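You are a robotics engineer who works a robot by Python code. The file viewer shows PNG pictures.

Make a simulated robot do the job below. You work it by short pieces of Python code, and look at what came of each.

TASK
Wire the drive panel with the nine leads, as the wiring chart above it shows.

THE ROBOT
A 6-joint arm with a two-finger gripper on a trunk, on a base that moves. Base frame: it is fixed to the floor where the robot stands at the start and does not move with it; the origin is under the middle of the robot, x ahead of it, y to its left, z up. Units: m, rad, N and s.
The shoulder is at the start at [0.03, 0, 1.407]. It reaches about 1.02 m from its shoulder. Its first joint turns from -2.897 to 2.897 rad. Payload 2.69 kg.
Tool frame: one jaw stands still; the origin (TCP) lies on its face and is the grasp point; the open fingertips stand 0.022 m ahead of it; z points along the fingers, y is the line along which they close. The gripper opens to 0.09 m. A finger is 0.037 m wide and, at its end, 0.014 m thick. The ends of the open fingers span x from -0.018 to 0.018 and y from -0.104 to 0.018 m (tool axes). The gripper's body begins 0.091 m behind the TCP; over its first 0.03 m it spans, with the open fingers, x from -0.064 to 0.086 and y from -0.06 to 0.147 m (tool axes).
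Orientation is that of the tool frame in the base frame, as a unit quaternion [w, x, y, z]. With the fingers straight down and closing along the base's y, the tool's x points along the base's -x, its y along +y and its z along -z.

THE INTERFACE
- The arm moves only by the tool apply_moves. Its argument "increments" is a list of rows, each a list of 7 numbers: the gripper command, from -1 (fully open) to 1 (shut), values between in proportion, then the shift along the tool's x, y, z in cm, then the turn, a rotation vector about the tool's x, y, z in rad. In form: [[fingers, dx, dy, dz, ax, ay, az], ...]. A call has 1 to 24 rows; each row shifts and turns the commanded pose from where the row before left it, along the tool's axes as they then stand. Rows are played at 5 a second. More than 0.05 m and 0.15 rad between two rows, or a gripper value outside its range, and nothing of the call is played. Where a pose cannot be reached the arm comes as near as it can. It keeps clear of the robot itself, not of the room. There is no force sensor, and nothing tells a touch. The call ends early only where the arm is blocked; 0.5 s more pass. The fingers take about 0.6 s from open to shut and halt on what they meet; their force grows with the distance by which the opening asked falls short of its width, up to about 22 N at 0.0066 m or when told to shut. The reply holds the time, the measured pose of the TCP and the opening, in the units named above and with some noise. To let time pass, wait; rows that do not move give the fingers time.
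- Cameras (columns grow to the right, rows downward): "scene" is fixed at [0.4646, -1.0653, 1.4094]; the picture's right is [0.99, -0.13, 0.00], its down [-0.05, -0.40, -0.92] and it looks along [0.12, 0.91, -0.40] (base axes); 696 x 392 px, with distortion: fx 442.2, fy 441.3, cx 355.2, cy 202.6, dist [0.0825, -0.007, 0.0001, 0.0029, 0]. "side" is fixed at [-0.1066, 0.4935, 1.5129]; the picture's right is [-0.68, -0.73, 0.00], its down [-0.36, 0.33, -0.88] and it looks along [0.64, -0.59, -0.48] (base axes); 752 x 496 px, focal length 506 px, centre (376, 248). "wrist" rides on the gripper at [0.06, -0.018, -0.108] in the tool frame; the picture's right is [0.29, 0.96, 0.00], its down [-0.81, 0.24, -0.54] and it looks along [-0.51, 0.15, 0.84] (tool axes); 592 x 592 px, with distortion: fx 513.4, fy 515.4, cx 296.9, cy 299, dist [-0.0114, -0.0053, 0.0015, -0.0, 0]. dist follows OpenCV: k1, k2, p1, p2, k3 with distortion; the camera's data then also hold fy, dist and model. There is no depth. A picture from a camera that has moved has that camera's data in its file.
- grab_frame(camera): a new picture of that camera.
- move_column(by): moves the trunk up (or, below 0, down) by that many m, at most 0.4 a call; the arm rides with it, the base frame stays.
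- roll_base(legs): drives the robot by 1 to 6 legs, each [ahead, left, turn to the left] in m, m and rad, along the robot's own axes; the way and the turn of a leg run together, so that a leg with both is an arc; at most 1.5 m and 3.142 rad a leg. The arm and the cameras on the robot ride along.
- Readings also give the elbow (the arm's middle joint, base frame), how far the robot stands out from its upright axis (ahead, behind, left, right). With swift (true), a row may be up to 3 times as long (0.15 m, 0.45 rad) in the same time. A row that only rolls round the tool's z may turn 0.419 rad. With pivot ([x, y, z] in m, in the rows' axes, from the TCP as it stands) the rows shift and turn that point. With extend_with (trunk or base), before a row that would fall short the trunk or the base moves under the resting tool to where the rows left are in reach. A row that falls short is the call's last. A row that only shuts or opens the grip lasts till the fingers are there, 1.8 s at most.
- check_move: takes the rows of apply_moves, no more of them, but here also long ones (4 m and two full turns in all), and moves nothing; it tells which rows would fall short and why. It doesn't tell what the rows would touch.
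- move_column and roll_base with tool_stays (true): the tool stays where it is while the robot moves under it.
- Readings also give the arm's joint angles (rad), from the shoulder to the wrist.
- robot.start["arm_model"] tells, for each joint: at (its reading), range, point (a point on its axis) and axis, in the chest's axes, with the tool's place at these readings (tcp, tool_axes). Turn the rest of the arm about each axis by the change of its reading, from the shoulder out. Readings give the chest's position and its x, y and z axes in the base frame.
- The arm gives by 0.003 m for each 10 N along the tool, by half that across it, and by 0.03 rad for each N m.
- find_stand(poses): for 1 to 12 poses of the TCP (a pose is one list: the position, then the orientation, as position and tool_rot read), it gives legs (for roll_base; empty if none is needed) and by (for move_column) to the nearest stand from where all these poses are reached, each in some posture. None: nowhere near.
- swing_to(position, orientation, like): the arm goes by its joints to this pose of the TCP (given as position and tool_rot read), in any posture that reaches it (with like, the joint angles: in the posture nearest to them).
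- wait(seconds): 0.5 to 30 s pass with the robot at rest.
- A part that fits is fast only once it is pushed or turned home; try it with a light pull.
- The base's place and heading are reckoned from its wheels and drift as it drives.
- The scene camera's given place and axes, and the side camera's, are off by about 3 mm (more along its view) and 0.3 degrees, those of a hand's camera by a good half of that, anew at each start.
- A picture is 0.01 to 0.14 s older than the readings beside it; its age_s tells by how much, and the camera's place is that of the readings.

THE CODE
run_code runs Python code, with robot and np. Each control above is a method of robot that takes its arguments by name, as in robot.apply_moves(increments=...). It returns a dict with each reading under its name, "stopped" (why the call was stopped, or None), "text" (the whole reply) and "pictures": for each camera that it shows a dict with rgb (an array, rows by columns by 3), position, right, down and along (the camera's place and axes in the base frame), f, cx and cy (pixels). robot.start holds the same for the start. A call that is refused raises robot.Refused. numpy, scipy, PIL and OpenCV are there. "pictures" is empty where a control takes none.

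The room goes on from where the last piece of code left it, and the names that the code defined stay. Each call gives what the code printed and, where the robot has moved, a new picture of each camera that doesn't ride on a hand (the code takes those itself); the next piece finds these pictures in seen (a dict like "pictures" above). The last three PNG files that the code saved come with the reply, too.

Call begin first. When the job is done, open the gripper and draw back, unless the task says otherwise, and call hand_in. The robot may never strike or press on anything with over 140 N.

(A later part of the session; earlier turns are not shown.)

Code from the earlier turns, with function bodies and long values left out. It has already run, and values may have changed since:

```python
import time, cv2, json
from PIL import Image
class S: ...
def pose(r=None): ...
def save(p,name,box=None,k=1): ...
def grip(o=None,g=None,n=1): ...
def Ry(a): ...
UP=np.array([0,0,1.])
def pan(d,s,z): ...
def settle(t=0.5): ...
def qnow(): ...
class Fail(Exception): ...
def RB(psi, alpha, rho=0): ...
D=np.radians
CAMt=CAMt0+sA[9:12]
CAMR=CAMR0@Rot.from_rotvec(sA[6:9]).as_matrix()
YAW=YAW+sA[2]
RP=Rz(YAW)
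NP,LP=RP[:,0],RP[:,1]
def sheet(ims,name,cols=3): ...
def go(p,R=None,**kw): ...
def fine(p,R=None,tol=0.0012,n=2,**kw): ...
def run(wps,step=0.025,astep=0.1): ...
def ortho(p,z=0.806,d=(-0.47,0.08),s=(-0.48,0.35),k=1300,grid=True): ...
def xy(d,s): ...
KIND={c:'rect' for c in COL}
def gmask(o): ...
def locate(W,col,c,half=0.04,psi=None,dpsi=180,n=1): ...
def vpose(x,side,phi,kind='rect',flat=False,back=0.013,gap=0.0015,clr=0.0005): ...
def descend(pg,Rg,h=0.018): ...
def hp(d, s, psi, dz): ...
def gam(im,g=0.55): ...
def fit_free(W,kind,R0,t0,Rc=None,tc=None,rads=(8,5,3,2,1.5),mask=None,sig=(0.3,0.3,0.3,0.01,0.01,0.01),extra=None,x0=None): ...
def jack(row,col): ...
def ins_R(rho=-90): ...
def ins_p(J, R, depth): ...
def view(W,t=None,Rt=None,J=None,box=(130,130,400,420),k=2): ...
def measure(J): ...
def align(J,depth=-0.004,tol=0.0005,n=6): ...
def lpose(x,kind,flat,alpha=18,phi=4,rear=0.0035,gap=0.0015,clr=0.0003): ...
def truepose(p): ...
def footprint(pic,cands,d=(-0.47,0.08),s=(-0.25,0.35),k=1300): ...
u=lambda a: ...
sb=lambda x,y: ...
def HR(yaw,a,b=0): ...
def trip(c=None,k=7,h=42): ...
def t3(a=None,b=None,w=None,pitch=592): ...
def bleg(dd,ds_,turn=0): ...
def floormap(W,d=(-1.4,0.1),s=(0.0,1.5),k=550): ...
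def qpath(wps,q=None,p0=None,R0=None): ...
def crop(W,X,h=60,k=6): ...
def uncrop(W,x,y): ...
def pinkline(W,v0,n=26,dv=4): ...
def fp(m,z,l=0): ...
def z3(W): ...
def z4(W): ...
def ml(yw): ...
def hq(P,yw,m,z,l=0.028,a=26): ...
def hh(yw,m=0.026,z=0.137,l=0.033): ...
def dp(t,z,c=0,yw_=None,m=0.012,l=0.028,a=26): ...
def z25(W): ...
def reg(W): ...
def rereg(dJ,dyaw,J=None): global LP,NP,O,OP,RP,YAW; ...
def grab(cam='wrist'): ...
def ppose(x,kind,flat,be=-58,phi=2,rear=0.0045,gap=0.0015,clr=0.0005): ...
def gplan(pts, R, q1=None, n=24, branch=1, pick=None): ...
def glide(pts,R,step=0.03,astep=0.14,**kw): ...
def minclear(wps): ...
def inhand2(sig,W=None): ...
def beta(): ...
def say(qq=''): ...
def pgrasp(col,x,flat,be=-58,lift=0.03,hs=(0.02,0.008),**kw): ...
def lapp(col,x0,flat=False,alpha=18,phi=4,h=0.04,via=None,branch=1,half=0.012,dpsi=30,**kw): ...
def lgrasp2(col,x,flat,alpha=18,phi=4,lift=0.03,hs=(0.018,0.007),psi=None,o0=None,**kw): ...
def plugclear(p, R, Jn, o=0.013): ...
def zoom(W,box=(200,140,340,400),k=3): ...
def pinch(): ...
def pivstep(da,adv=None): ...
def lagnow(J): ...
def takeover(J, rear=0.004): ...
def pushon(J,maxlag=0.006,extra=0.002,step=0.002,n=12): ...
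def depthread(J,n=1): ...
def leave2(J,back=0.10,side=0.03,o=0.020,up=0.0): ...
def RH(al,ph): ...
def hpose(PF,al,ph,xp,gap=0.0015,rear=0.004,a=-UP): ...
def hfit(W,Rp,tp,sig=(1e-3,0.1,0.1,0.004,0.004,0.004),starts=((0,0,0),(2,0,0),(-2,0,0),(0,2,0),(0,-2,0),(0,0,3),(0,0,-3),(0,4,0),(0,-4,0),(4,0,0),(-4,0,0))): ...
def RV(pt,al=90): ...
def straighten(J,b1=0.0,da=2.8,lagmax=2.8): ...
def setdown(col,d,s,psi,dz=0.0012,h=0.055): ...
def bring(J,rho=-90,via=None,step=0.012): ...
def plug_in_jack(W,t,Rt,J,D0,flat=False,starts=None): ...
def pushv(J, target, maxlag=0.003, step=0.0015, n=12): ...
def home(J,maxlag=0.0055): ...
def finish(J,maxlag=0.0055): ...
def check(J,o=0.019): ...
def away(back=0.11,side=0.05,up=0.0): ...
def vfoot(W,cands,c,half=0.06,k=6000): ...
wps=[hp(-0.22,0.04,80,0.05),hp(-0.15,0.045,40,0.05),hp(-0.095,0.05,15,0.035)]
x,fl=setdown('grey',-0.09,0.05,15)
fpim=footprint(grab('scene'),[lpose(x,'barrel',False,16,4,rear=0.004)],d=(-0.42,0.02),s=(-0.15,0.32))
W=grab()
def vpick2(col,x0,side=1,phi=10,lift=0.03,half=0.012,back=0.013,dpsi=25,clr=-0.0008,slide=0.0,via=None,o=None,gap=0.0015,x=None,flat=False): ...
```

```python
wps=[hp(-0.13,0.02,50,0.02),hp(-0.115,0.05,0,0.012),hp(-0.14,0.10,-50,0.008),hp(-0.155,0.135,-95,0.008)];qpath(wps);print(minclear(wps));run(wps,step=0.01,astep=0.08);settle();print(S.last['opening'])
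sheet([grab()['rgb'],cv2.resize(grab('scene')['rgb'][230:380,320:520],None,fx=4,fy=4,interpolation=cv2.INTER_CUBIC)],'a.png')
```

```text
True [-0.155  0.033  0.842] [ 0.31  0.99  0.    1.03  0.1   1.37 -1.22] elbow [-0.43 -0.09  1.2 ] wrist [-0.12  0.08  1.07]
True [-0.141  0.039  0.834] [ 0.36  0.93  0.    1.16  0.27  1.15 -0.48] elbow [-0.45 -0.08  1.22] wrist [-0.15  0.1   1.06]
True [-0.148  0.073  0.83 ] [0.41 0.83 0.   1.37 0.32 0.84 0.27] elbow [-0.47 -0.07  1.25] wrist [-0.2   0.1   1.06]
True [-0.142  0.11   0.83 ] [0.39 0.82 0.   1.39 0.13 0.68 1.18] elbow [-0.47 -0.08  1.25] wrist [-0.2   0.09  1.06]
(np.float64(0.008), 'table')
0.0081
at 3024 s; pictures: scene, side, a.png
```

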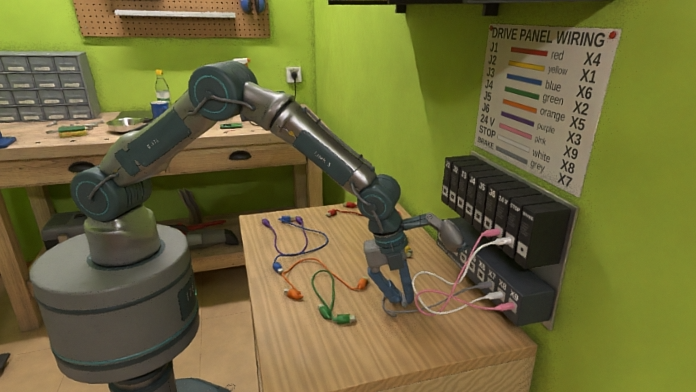

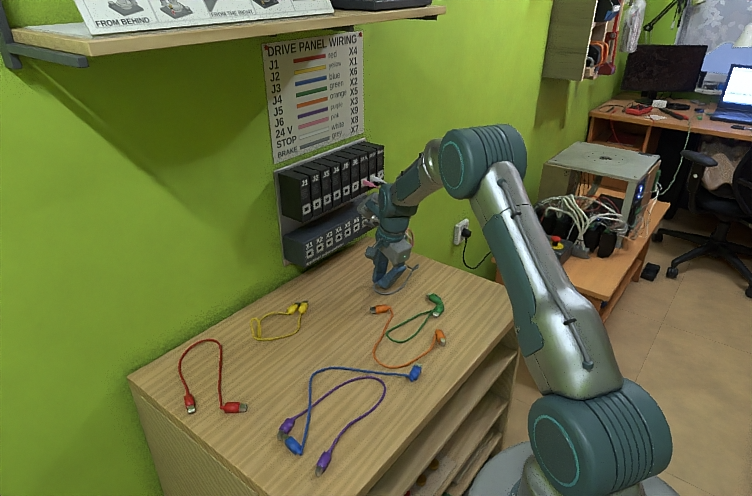

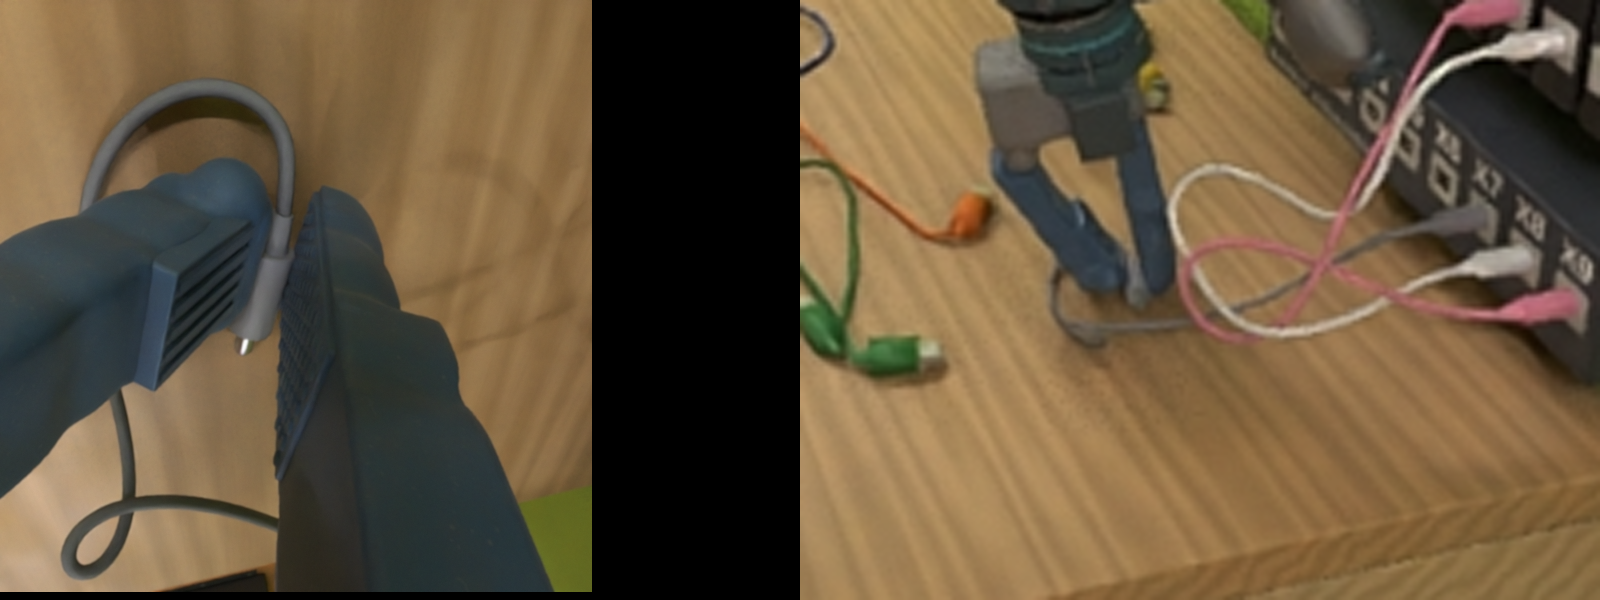

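```python
wps=[hp(-0.135,0.11,-45,0.008),hp(-0.11,0.085,0,0.008),hp(-0.102,0.075,15,0.0012)];run(wps,step=0.008,astep=0.08);settle();ims=[grab()['rgb']]
grip(0.019,n=3);settle();ims.append(grab()['rgb']);grip(0.04,n=3);robot.wait(seconds=1);ims.append(grab()['rgb']);sheet(ims,'a.png')
```

```text
at 3039 s; pictures: scene, side, a.png
```

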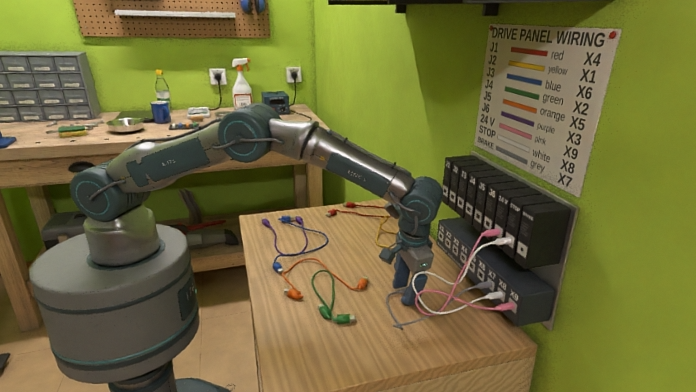

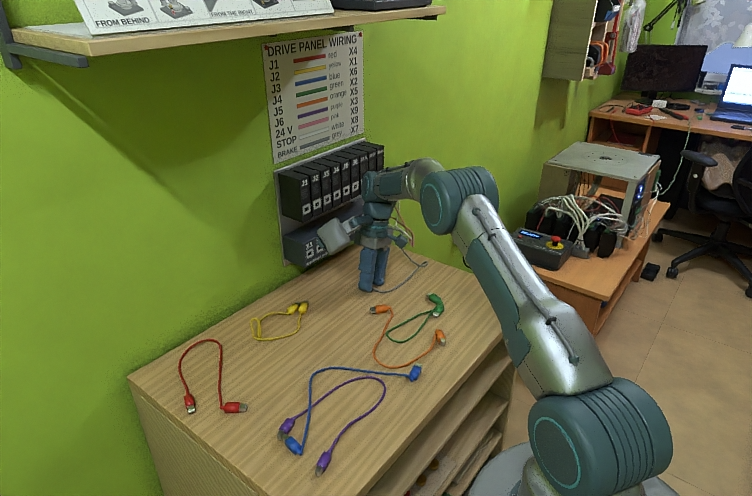

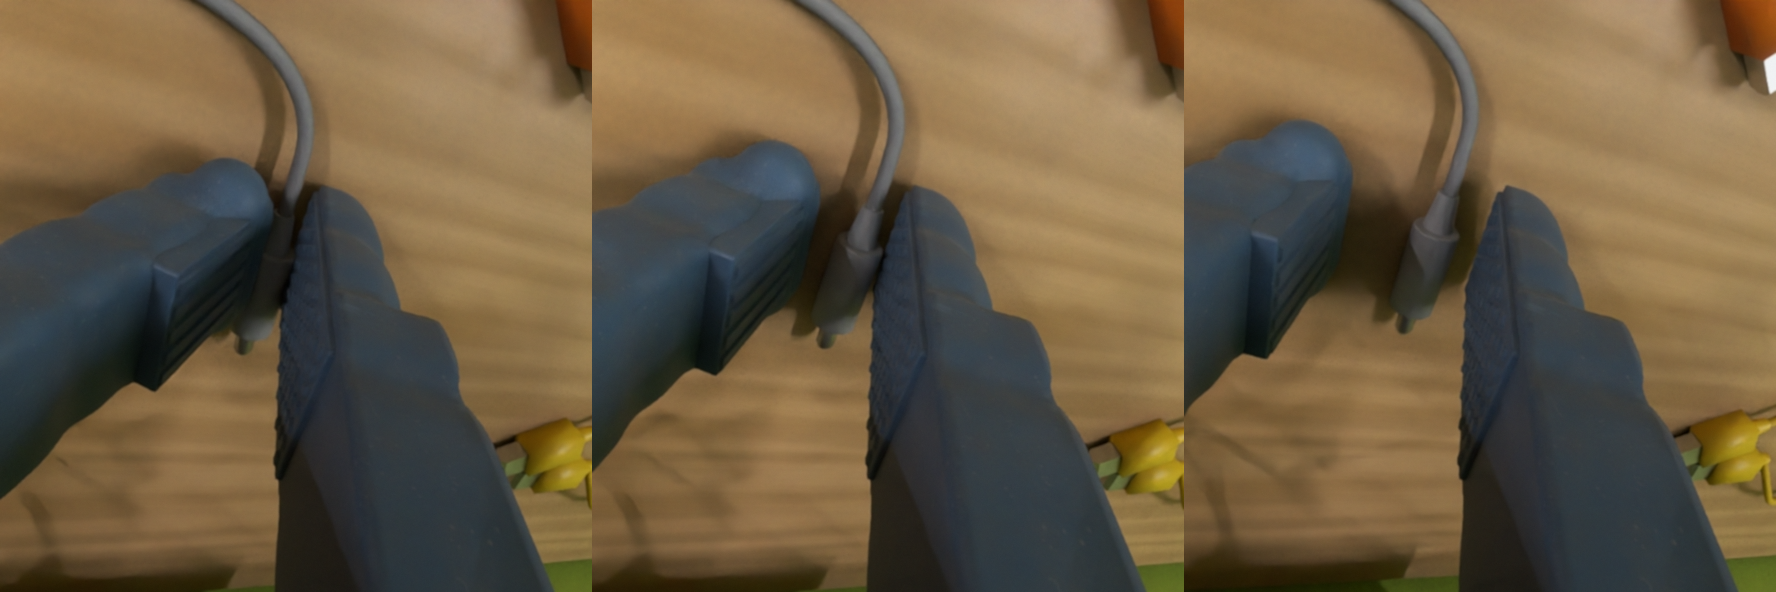

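```python
go(S.cp+UP*0.06,step=0.012);settle();W=grab();x,fl,im=locate(W,'grey',xy(-0.117,0.08),0.02,D(12),40)[0]
fpim=footprint(grab('scene'),[lpose(x,'barrel',False,16,4,rear=0.004)],d=(-0.42,0.02),s=(-0.15,0.32));Image.fromarray(fpim).save('b.png')
x,fl=lapp('grey',x,alpha=16,phi=4,rear=0.004,via=[pan(-0.22,0.02,1.0)])
lgrasp2('grey',x,False,16,4,lift=0.03,hs=(0.016,0.007),rear=0.004,clr=-0.0007)
```

```text
grey score 1.32 ds [-0.1032  0.0746] psi 11.5 up [(95, 0.87)]
grey score 1.04 ds [-0.1027  0.0736] psi 11.5 up [(81, 0.81)]
clearances [ 6. 18. -1.  1.]
 h 0.016 (87, 0.76) moved 0.9 psi 11.5
 h 0.007 (71, 0.6) moved 0.9 psi 11.2
 refit (71, 0.6) need [-0.4  0.2 -6.7] psi 11.2
 refit (77, 0.64) need [-0.2 -0.3 -1.1] psi 11.8
expected [-11.2  -6.1  23.2] alpha 16.0
opening 0.0107 0.0107 q [0.52 0.84 0.   1.88 2.31 0.99 0.24]
in hand (41, 0.98) [-10.2  -6.2  23.4] alpha 15.8 side -1.6 roll 4.2 open 0.0107
maxdepth 3.7
at 3060 s; pictures: scene, side, b.png, a.png
```

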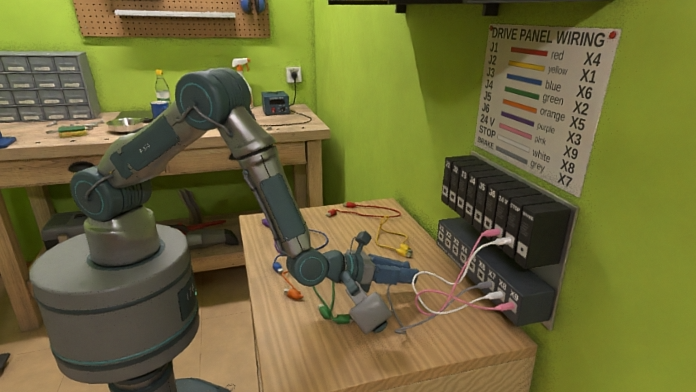

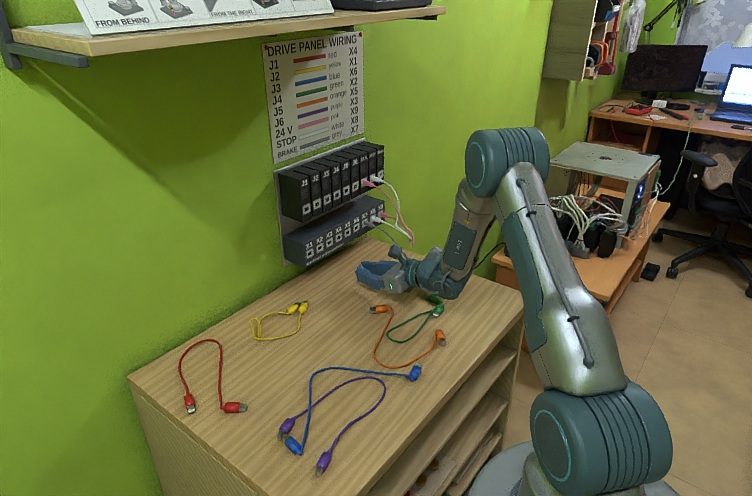

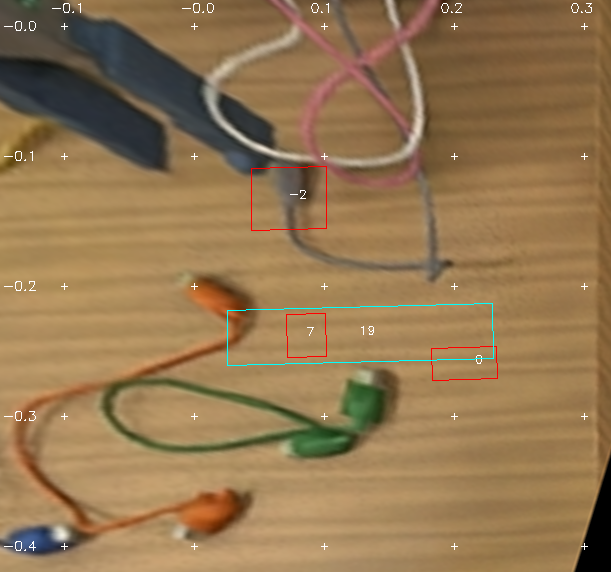

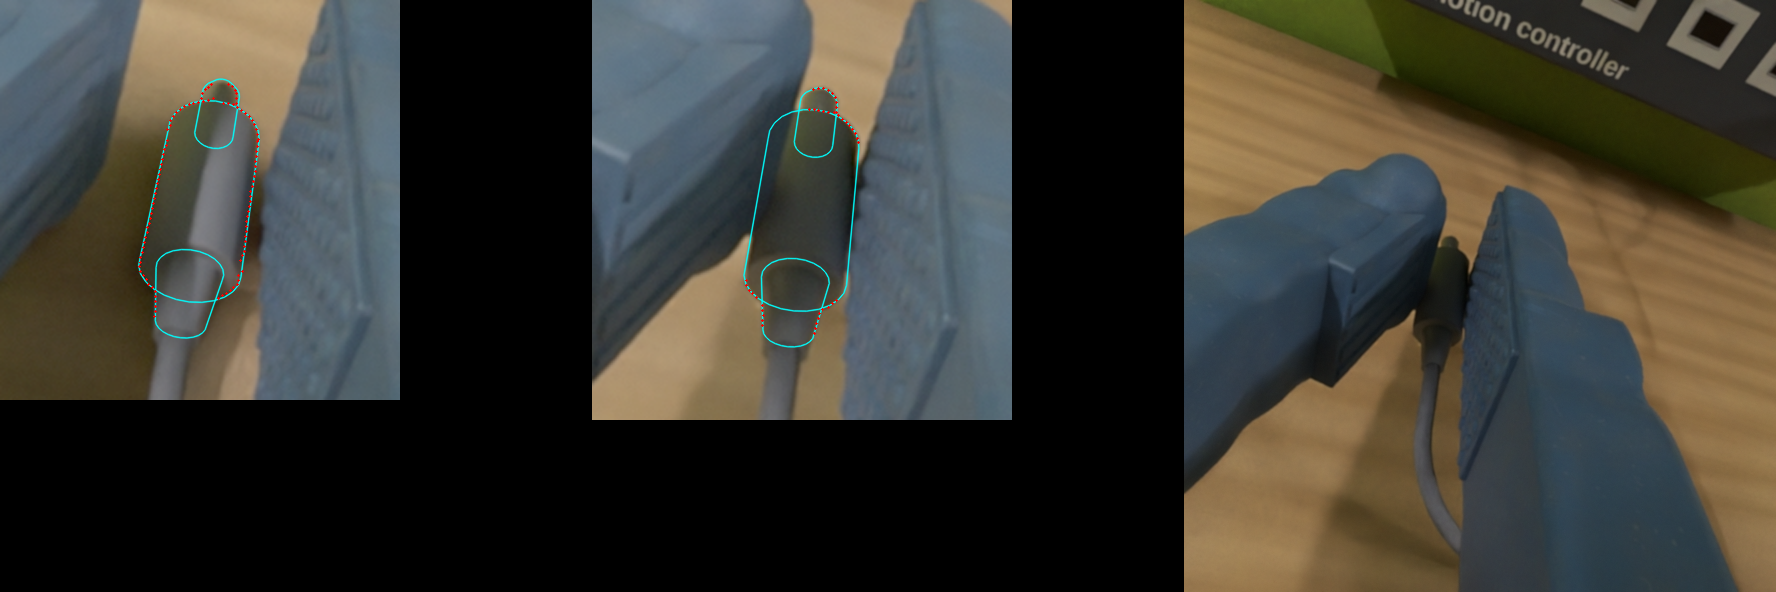

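```python
ZL=0.9286
def toledge(s=0.03,d=0.012):
    R=RB(YAW,0,0);z=ZL+0.0185
    run([(np.r_[S.cp[:2],0.92],S.cR),(pan(-0.08,s,z+0.012),R),(pan(-0.035,s,z+0.011),R)],step=0.012,astep=0.07);settle()
    W=grab();t,Rt,info=truepose(W);print('true-cmd',((t-S.cp)@RP*1000).round(1),info['n'],qnow().round(2));off=S.cp-t
    go(pan(d,s,z+0.011)+off*[0,0,1],step=0.008);settle();W=grab();t,Rt,info=truepose(W);print('height over ledge %.1f'%((t[2]-z)*1000),info['n'],S.last['opening']);return W
W=toledge();save(W,'a.png')
```

```text
true-cmd [ 1.5  1.3 -0.8] 99 [0.36 0.81 0.   1.78 2.54 1.12 0.3 ]
height over ledge 11.1 75 0.0107
at 3066 s; pictures: scene, side, a.png
```

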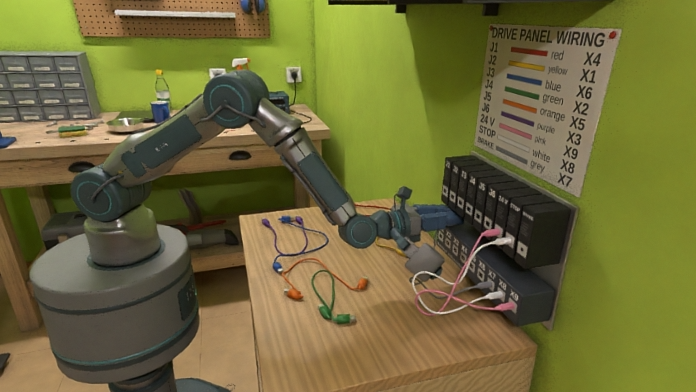

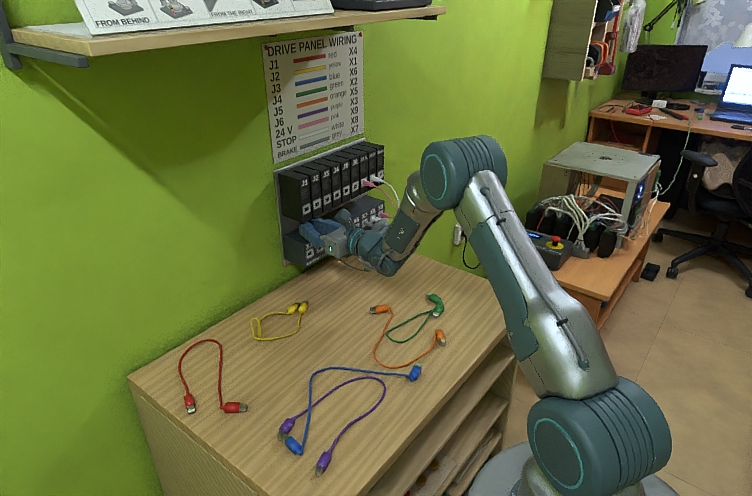

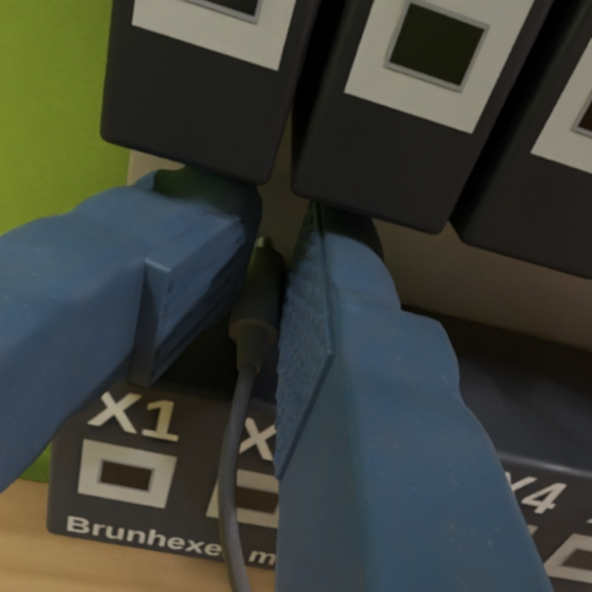

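```python
def lh():
    settle();W=grab();t,Rt,info=truepose(W);print('height %.1f cmd %.1f open %.4f'%((t[2]-ZL-0.0185)*1000,(S.cp[2]-ZL-0.0185)*1000,W['opening']));return W
go(S.cp-UP*0.007,step=0.003);ims=[zoom(lh())]
grip(0.0118,n=3);ims.append(zoom(lh()))
go(S.cp-UP*0.003,step=0.002);ims.append(zoom(lh()))
go(S.cp-UP*0.0025,step=0.002);ims.append(zoom(lh()));sheet(ims,'a.png',cols=4)
```

```text
height 5.3 cmd 4.8 open 0.0107
height 3.2 cmd 4.8 open 0.0126
height 1.4 cmd 1.8 open 0.0126
height 0.4 cmd -0.7 open 0.0126
at 3072 s; pictures: scene, side, a.png
```

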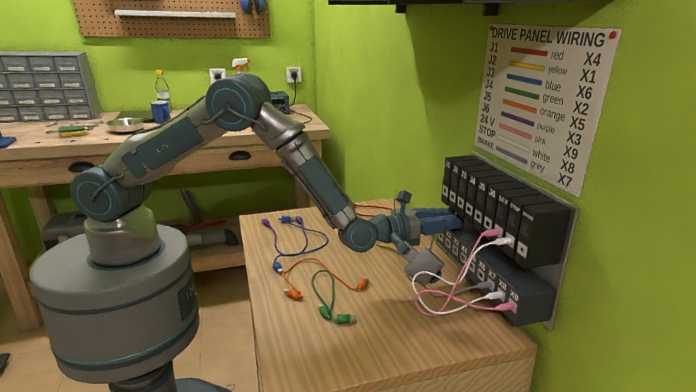

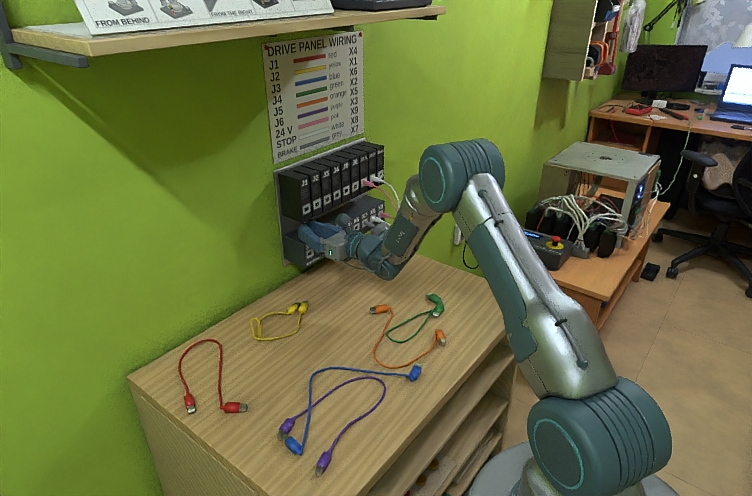

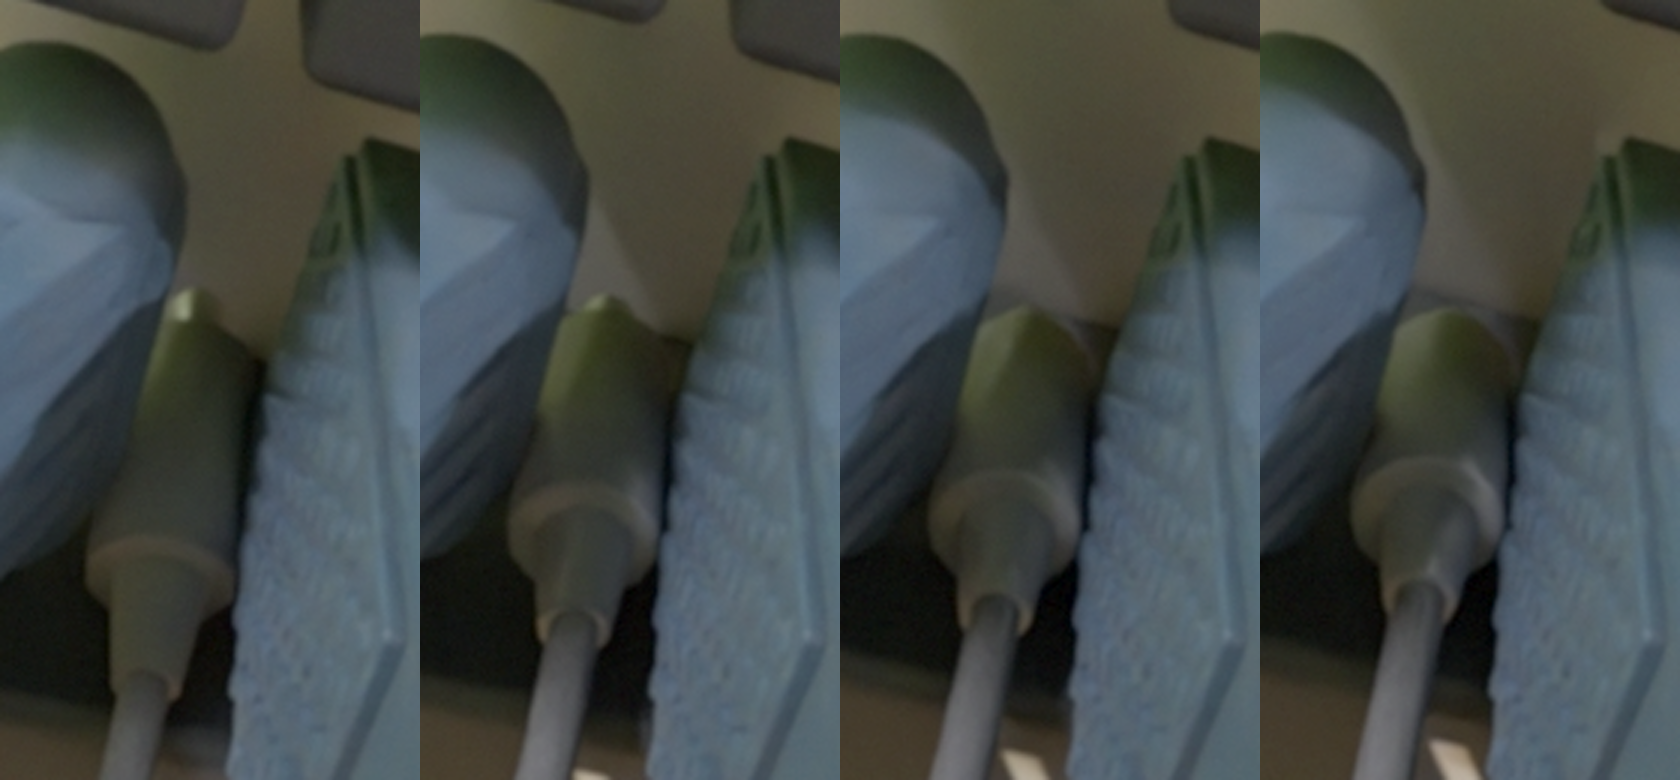

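```python
print(grip(g=1,n=2));go(S.cp+UP*0.007,step=0.003);go(S.cp-NP*0.075,step=0.01);settle()
def inhand3(cands,sig=(0.03,0.08,0.04,0.002,0.0006,0.002)):
    W=grab();S.W=W;res=[]
    if S.kind!='rect': sig=(1e-3,)+tuple(sig[1:])
    for b,x_,z_ in cands:
        Rh=Ry(D(b-beta()))@S.Rh;res.append(fit_free(W,S.kind,Rh,np.array([x_/1000,S.th[1],z_/1000]),CAMR,CAMt,sig=sig,mask=gmask(W['opening']),rads=(6,4,2.5,1.5)))
    S.Rh,S.th,qq,im=max(res,key=lambda r:r[2][0]);say(qq);return im
im=inhand3([(0,-12,24),(0,-12,26),(3,-11,24),(-2,-12,25),(3,-11,26),(0,-11,22)]);sheet([gam(im,0.7),S.W['rgb']],'a.png')
```

```text
0.0115
in hand (23, 0.66) front [-10.7  -6.7  23.8] beta 0.1 side -1.9 roll 4.1 open 0.0115 maxdepth 11.9
at 3076 s; pictures: scene, side, a.png
```

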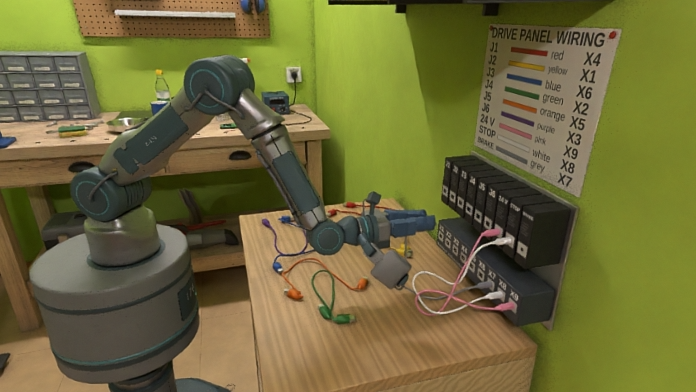

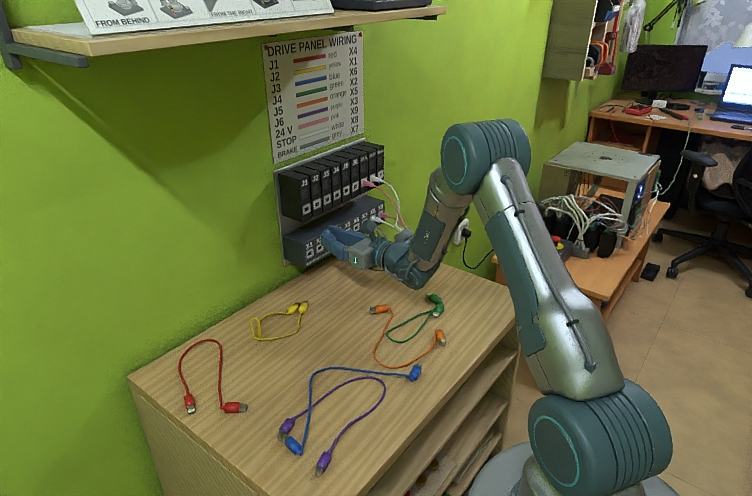

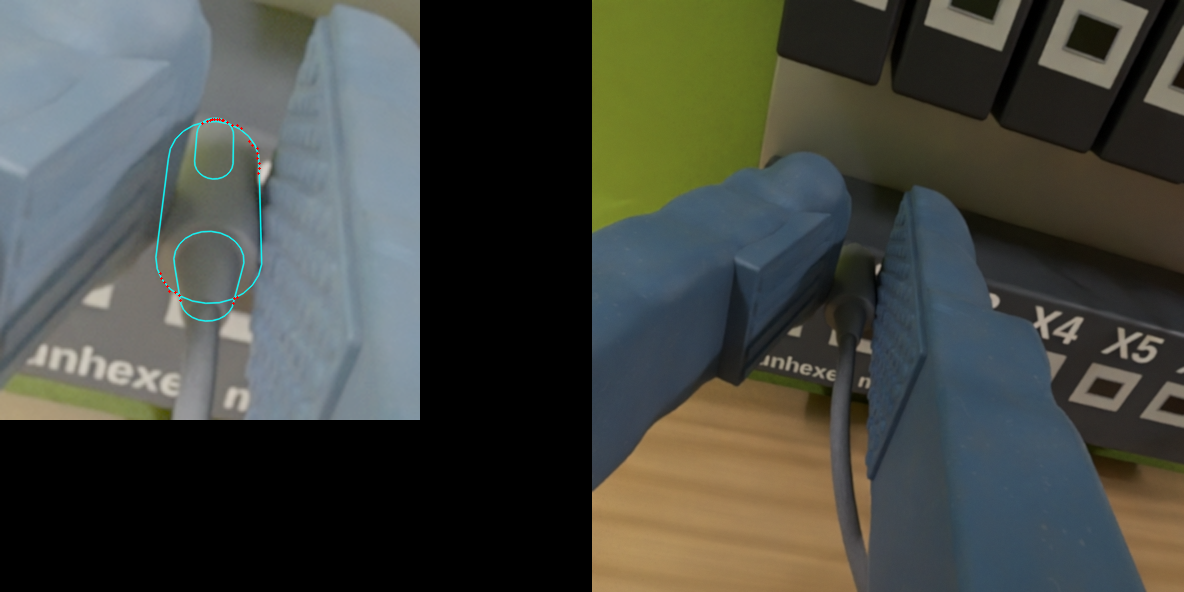

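```python
J=jack(1,9);R0=RB(YAW,0,0)
wps=[(pan(-0.08,0.05,1.07),R0),(pan(-0.075,0.24,1.075),R0),(pan(-0.075,0.335,1.06),RB(YAW,0,D(40)))];qpath(wps);run(wps,step=0.012,astep=0.07);settle()
im=inhand3([(0,-12,24),(0,-11,24),(3,-11,24),(-2,-12,25),(0,-11,22)]);sheet([gam(im,0.7),S.W['rgb']],'a.png')
```

```text
True [-0.08  0.05  1.07] [0.44 0.57 0.   1.86 2.39 1.01 0.47] elbow [-0.54 -0.11  1.33] wrist [-0.32  0.05  1.07]
True [-0.075  0.24   1.075] [0.67 0.83 0.   1.33 2.03 0.99 0.84] elbow [-0.53 -0.01  1.25] wrist [-0.31  0.24  1.08]
True [-0.075  0.335  1.06 ] [0.76 1.06 0.   0.92 1.86 0.99 1.78] elbow [-0.53  0.05  1.17] wrist [-0.31  0.33  1.06]
in hand (21, 0.75) front [-10.7  -6.4  23.7] beta -1.4 side -0.0 roll 4.0 open 0.0115 maxdepth 11.5
at 3085 s; pictures: scene, side, a.png
```

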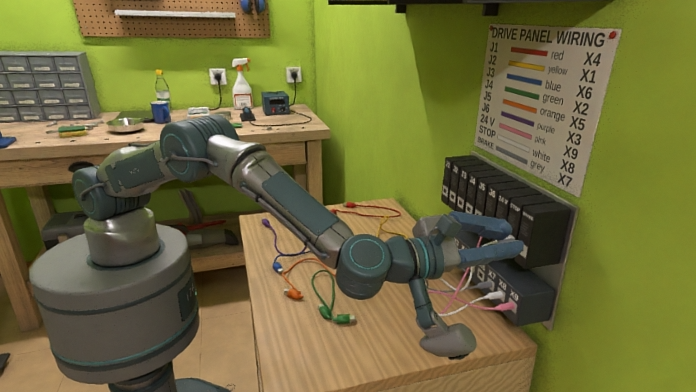

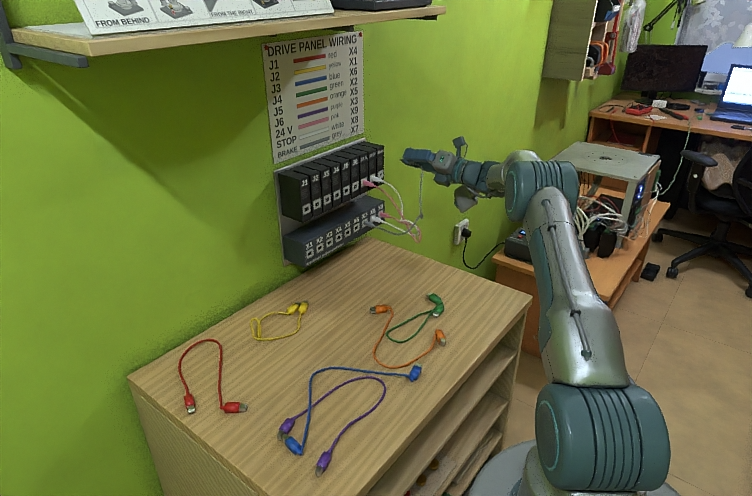

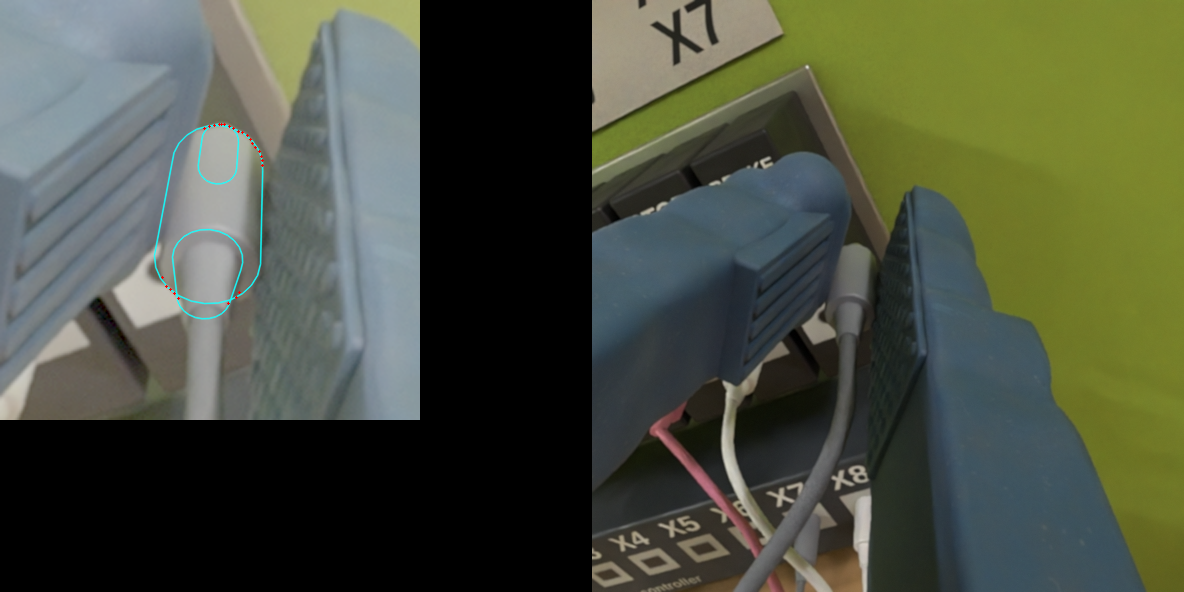

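```python
S.Rh=Ry(D(-0.7-beta()))@S.Rh;S.th[0]=-0.0111;R=ins_R(45)
run([(ins_p(J,R,-0.03)-LP*0.02+UP*0.005,R),(ins_p(J,R,-0.02),R)],step=0.01);e=measure(J);v0=view(S.W,S.t,S.Rt,J,box=(200,140,340,400),k=3)
go(S.cp+NP*0.012-RP@(e*[0,1,1]),step=0.005);e=measure(J);v1=view(S.W,S.t,S.Rt,J,box=(200,140,340,400),k=3);align(J,-0.0025,tol=0.0005,n=4);v2=view(S.W,S.t,S.Rt,J,box=(200,140,340,400),k=3)
S.pen=0.010;e=pushv(J,0.005,maxlag=0.003);sheet([v0,v1,v2,view(S.W,S.t,S.Rt,J,box=(200,140,340,400),k=3)],'a.png',cols=4)
```

```text
tip (in,left,up) mm [-17.88  -0.65  -0.38] axis yaw 0.1 pitch 0.4 n 84 read [-17.8  -2.4   0.7]
tip (in,left,up) mm [-5.9   2.42  0.85] axis yaw 0.1 pitch 0.3 n 53 read [-6.8  2.   1.7]
tip (in,left,up) mm [-5.89  2.4   0.85] axis yaw 0.1 pitch 0.3 n 53 read [-6.8  2.   1.7]
tip (in,left,up) mm [-3.31  0.25 -0.08] axis yaw 0.1 pitch 0.2 n 52 read [-3.2 -1.3 -0. ]
tip (in,left,up) mm [-3.32  0.23 -0.09] axis yaw 0.1 pitch 0.2 n 52 read [-3.2 -1.3 -0. ]
-1.9(0.7 -0.0) lag -1.3 | -0.8(0.3 -0.1) lag -0.6 | 0.4(0.3 -0.2) lag -1.0 | 1.5(0.2 -0.0) lag -0.7 | 1.8(0.1 0.0) lag 0.5 | 3.0(0.1 0.0) lag 0.9 | 3.4(0.1 0.0) lag 2.1 | 4.0(0.1 0.1) lag 3.0 | 6.6(0.1 0.1) lag 1.8 open 0.0115
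at 3100 s; pictures: scene, side, a.png
```

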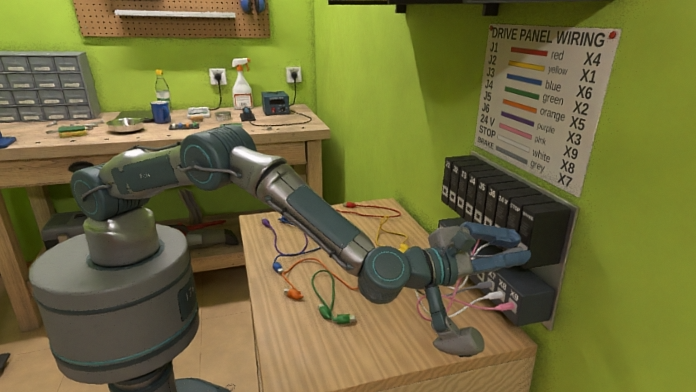

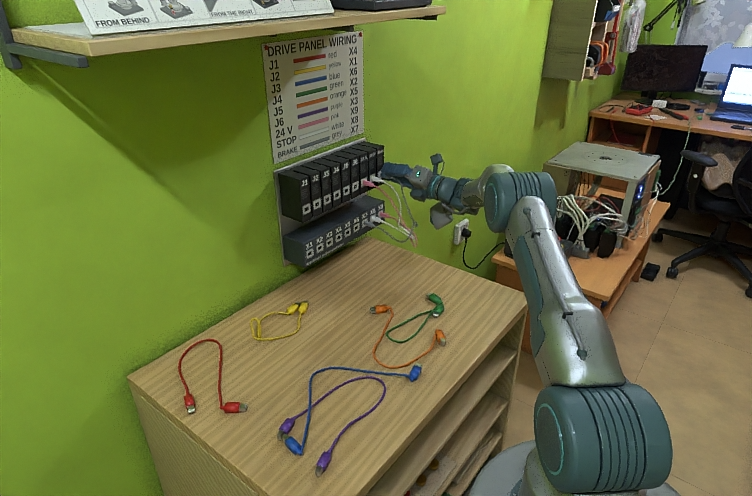

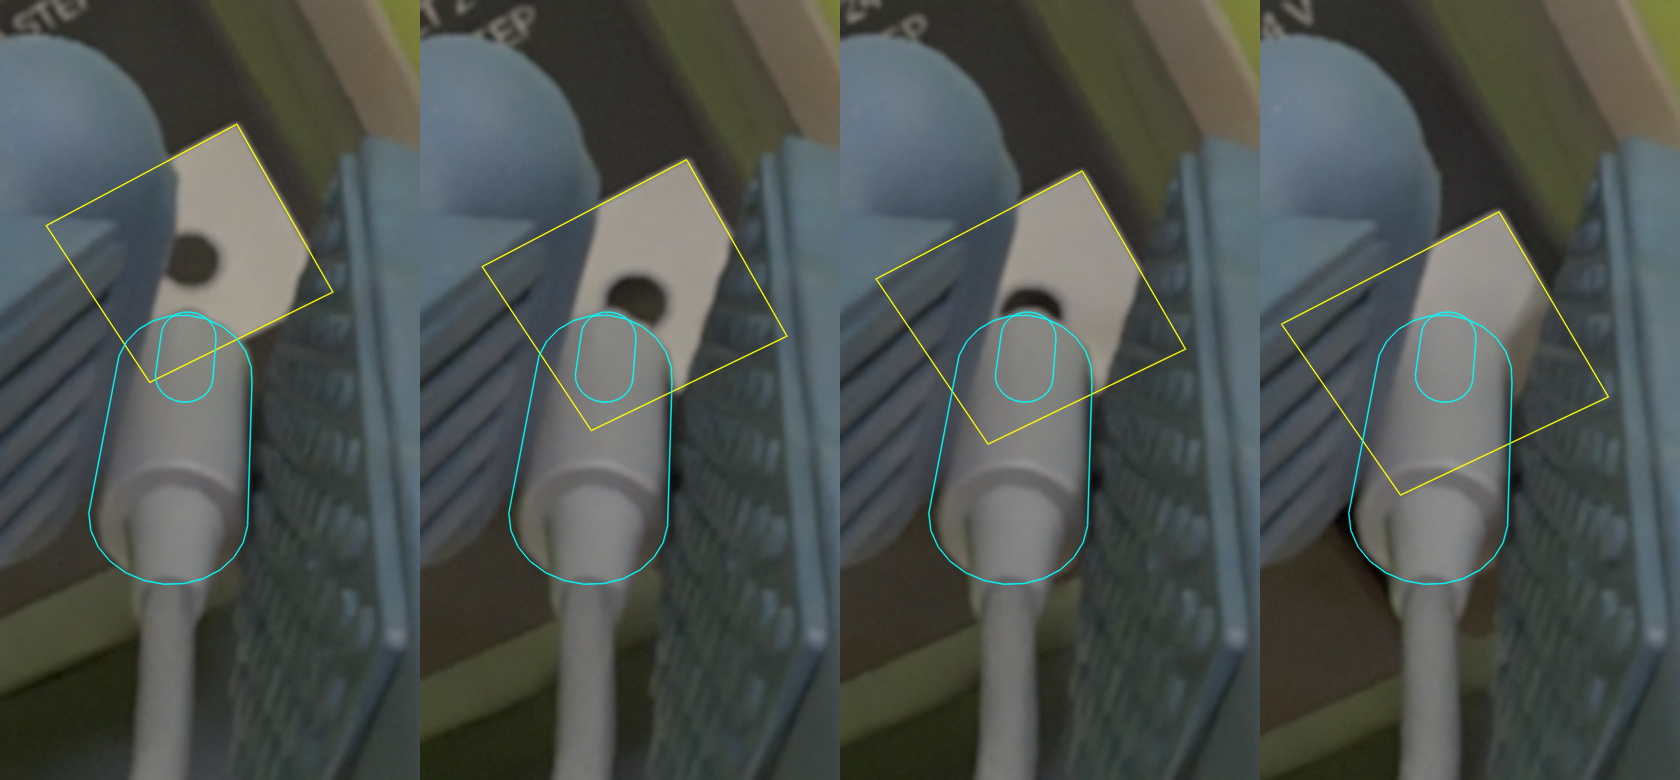

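```python
home(J);dep=check(J);sheet([gam(S.im,0.8),S.W['rgb']],'a.png')
```

```text
tip (in,left,up) mm [6.65 0.13 0.11] axis yaw 0.3 pitch 0.2 n 33 read [ 6.8 -0.8  1.1]
7.7(0.1 0.2) lag 2.6 | 8.3(0.1 0.2) lag 4.1 | 8.6(0.0 0.3) lag 5.9 open 0.0115
jaw 3.0
plug in jack (18, 0.6) depth 8.8 yaw 1.2 pitch 0.8 in tool [-11.3  -6.4  23.9] beta -0.8 side -0.9
plug in jack (62, 0.71) depth 9.2 yaw -0.9 pitch 0.0 in tool [-11.8  -7.9  26.4] beta -0.4 side 0.5
at 3107 s; pictures: scene, side, a.png
```

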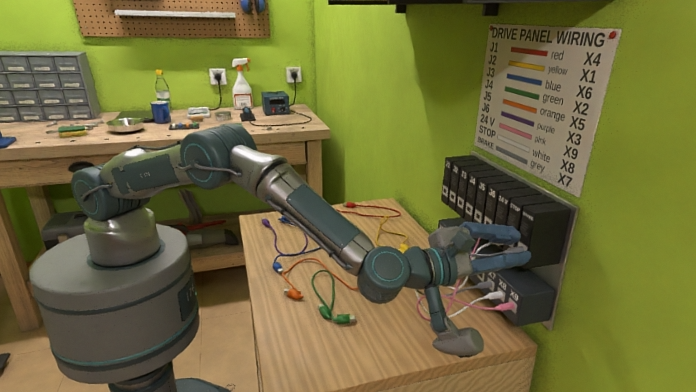

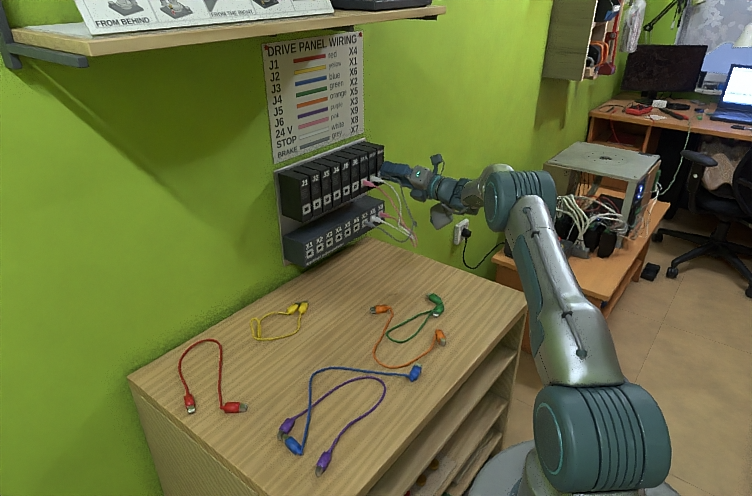

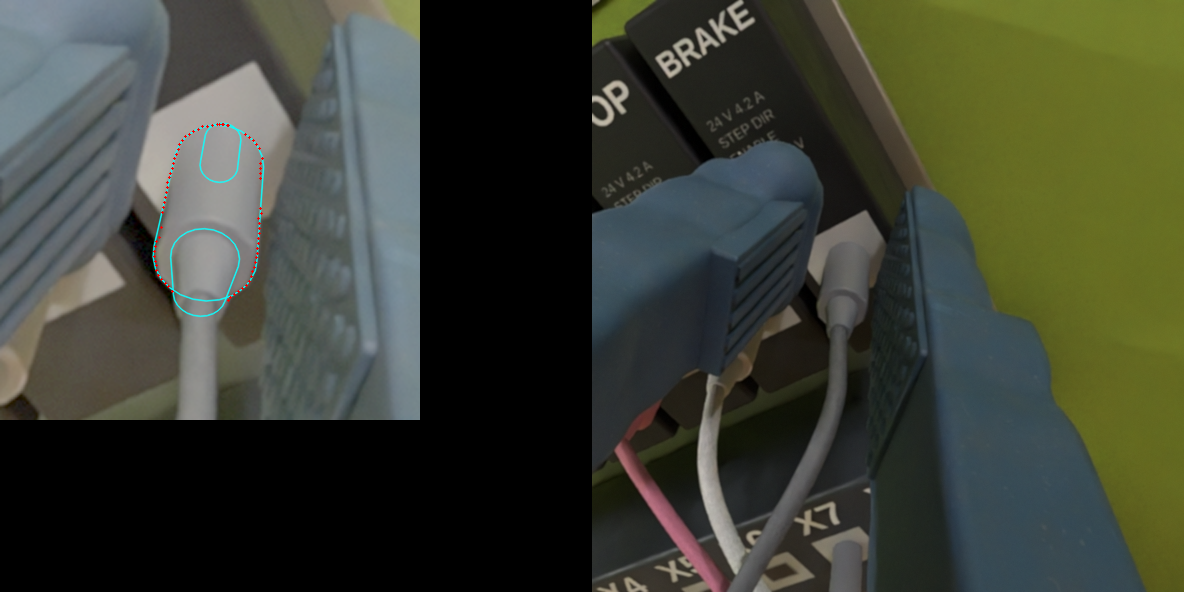

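```python
S.pen=0.012;go(S.cp-S.cR[:,1]*0.001,step=0.002);takeover(J,rear=0.0036);home(J,0.008);dep=check(J);sheet([gam(S.im,0.8),S.W['rgb']],'a.png')
```

```text
opening 0.0113 pinch x -11.6 shift 0.0
tip (in,left,up) mm [ 8.77  0.78 -0.74] axis yaw -0.1 pitch -0.1 n 27 read [ 8.5 -0.2  0. ]
9.1(0.9 -0.9) lag 1.2 | 9.0(0.8 -0.8) lag 3.1 | 9.0(0.6 -0.5) lag 5.0 | 8.9(0.4 -0.3) lag 7.0 | 9.1(0.2 0.0) lag 8.5 open 0.0113
jaw 3.0
plug in jack (18, 0.67) depth 9.6 yaw 2.6 pitch 0.5 in tool [-12.1  -6.6  24.7] beta -2.0 side -2.0
plug in jack (48, 0.71) depth 9.4 yaw 1.5 pitch -0.0 in tool [-10.8  -7.9  25.3] beta -1.8 side -0.9
at 3118 s; pictures: scene, side, a.png
```

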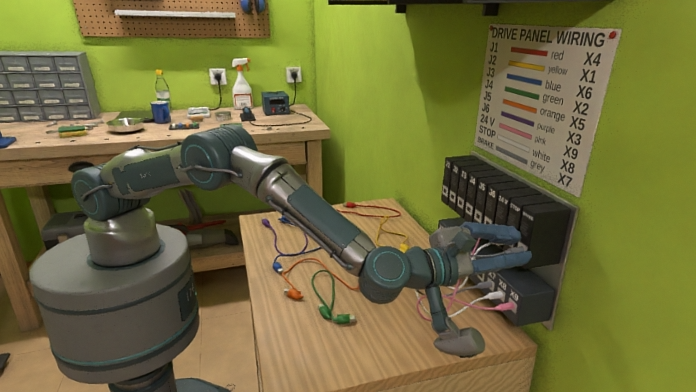

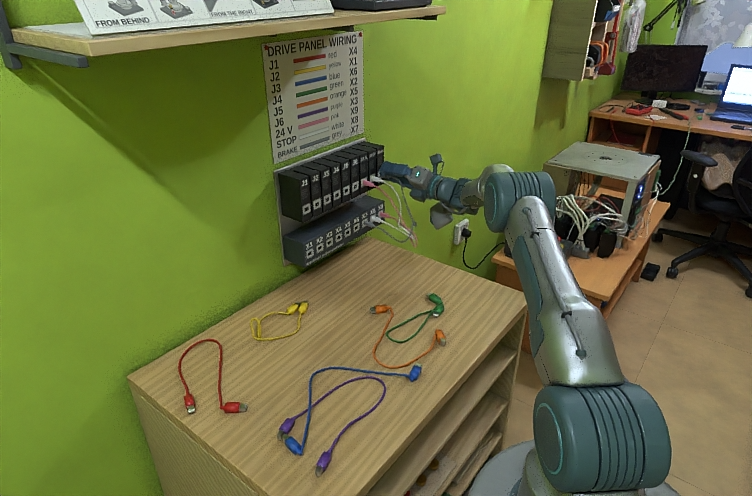

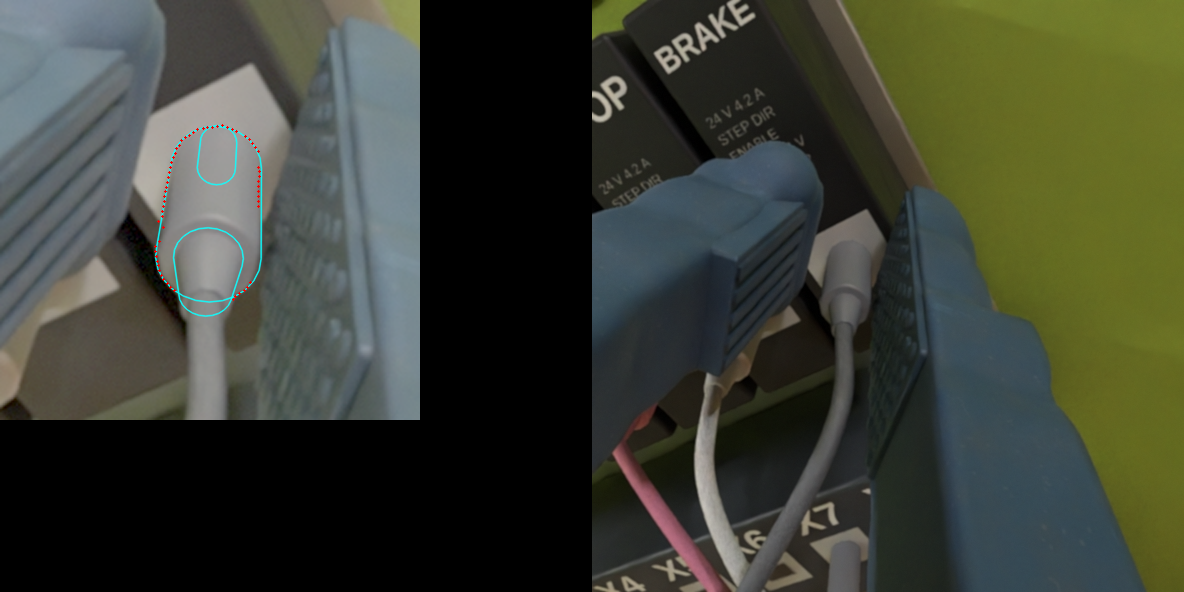

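```python
away(0.12,0.035,0.03);go(pan(-0.25,0.30,1.10),RB(YAW+D(10),D(5),0),step=0.03);grip(0.07)
glide([pan(-0.30,0.0,1.08),pan(-0.33,-0.12,0.98)],RB(D(100),D(88),0));settle();A=grab()
go(pan(-0.33,-0.33,0.98),step=0.03); settle(); B=grab(); print(qnow().round(2))
sheet([cv2.resize(A['rgb'],None,fx=1.5,fy=1.5),cv2.resize(B['rgb'],None,fx=1.5,fy=1.5)],'a.png')
```

```text
[-0.34  0.14  0.    2.04  0.04  0.95  1.72]
at 3136 s; pictures: scene, side, a.png
```

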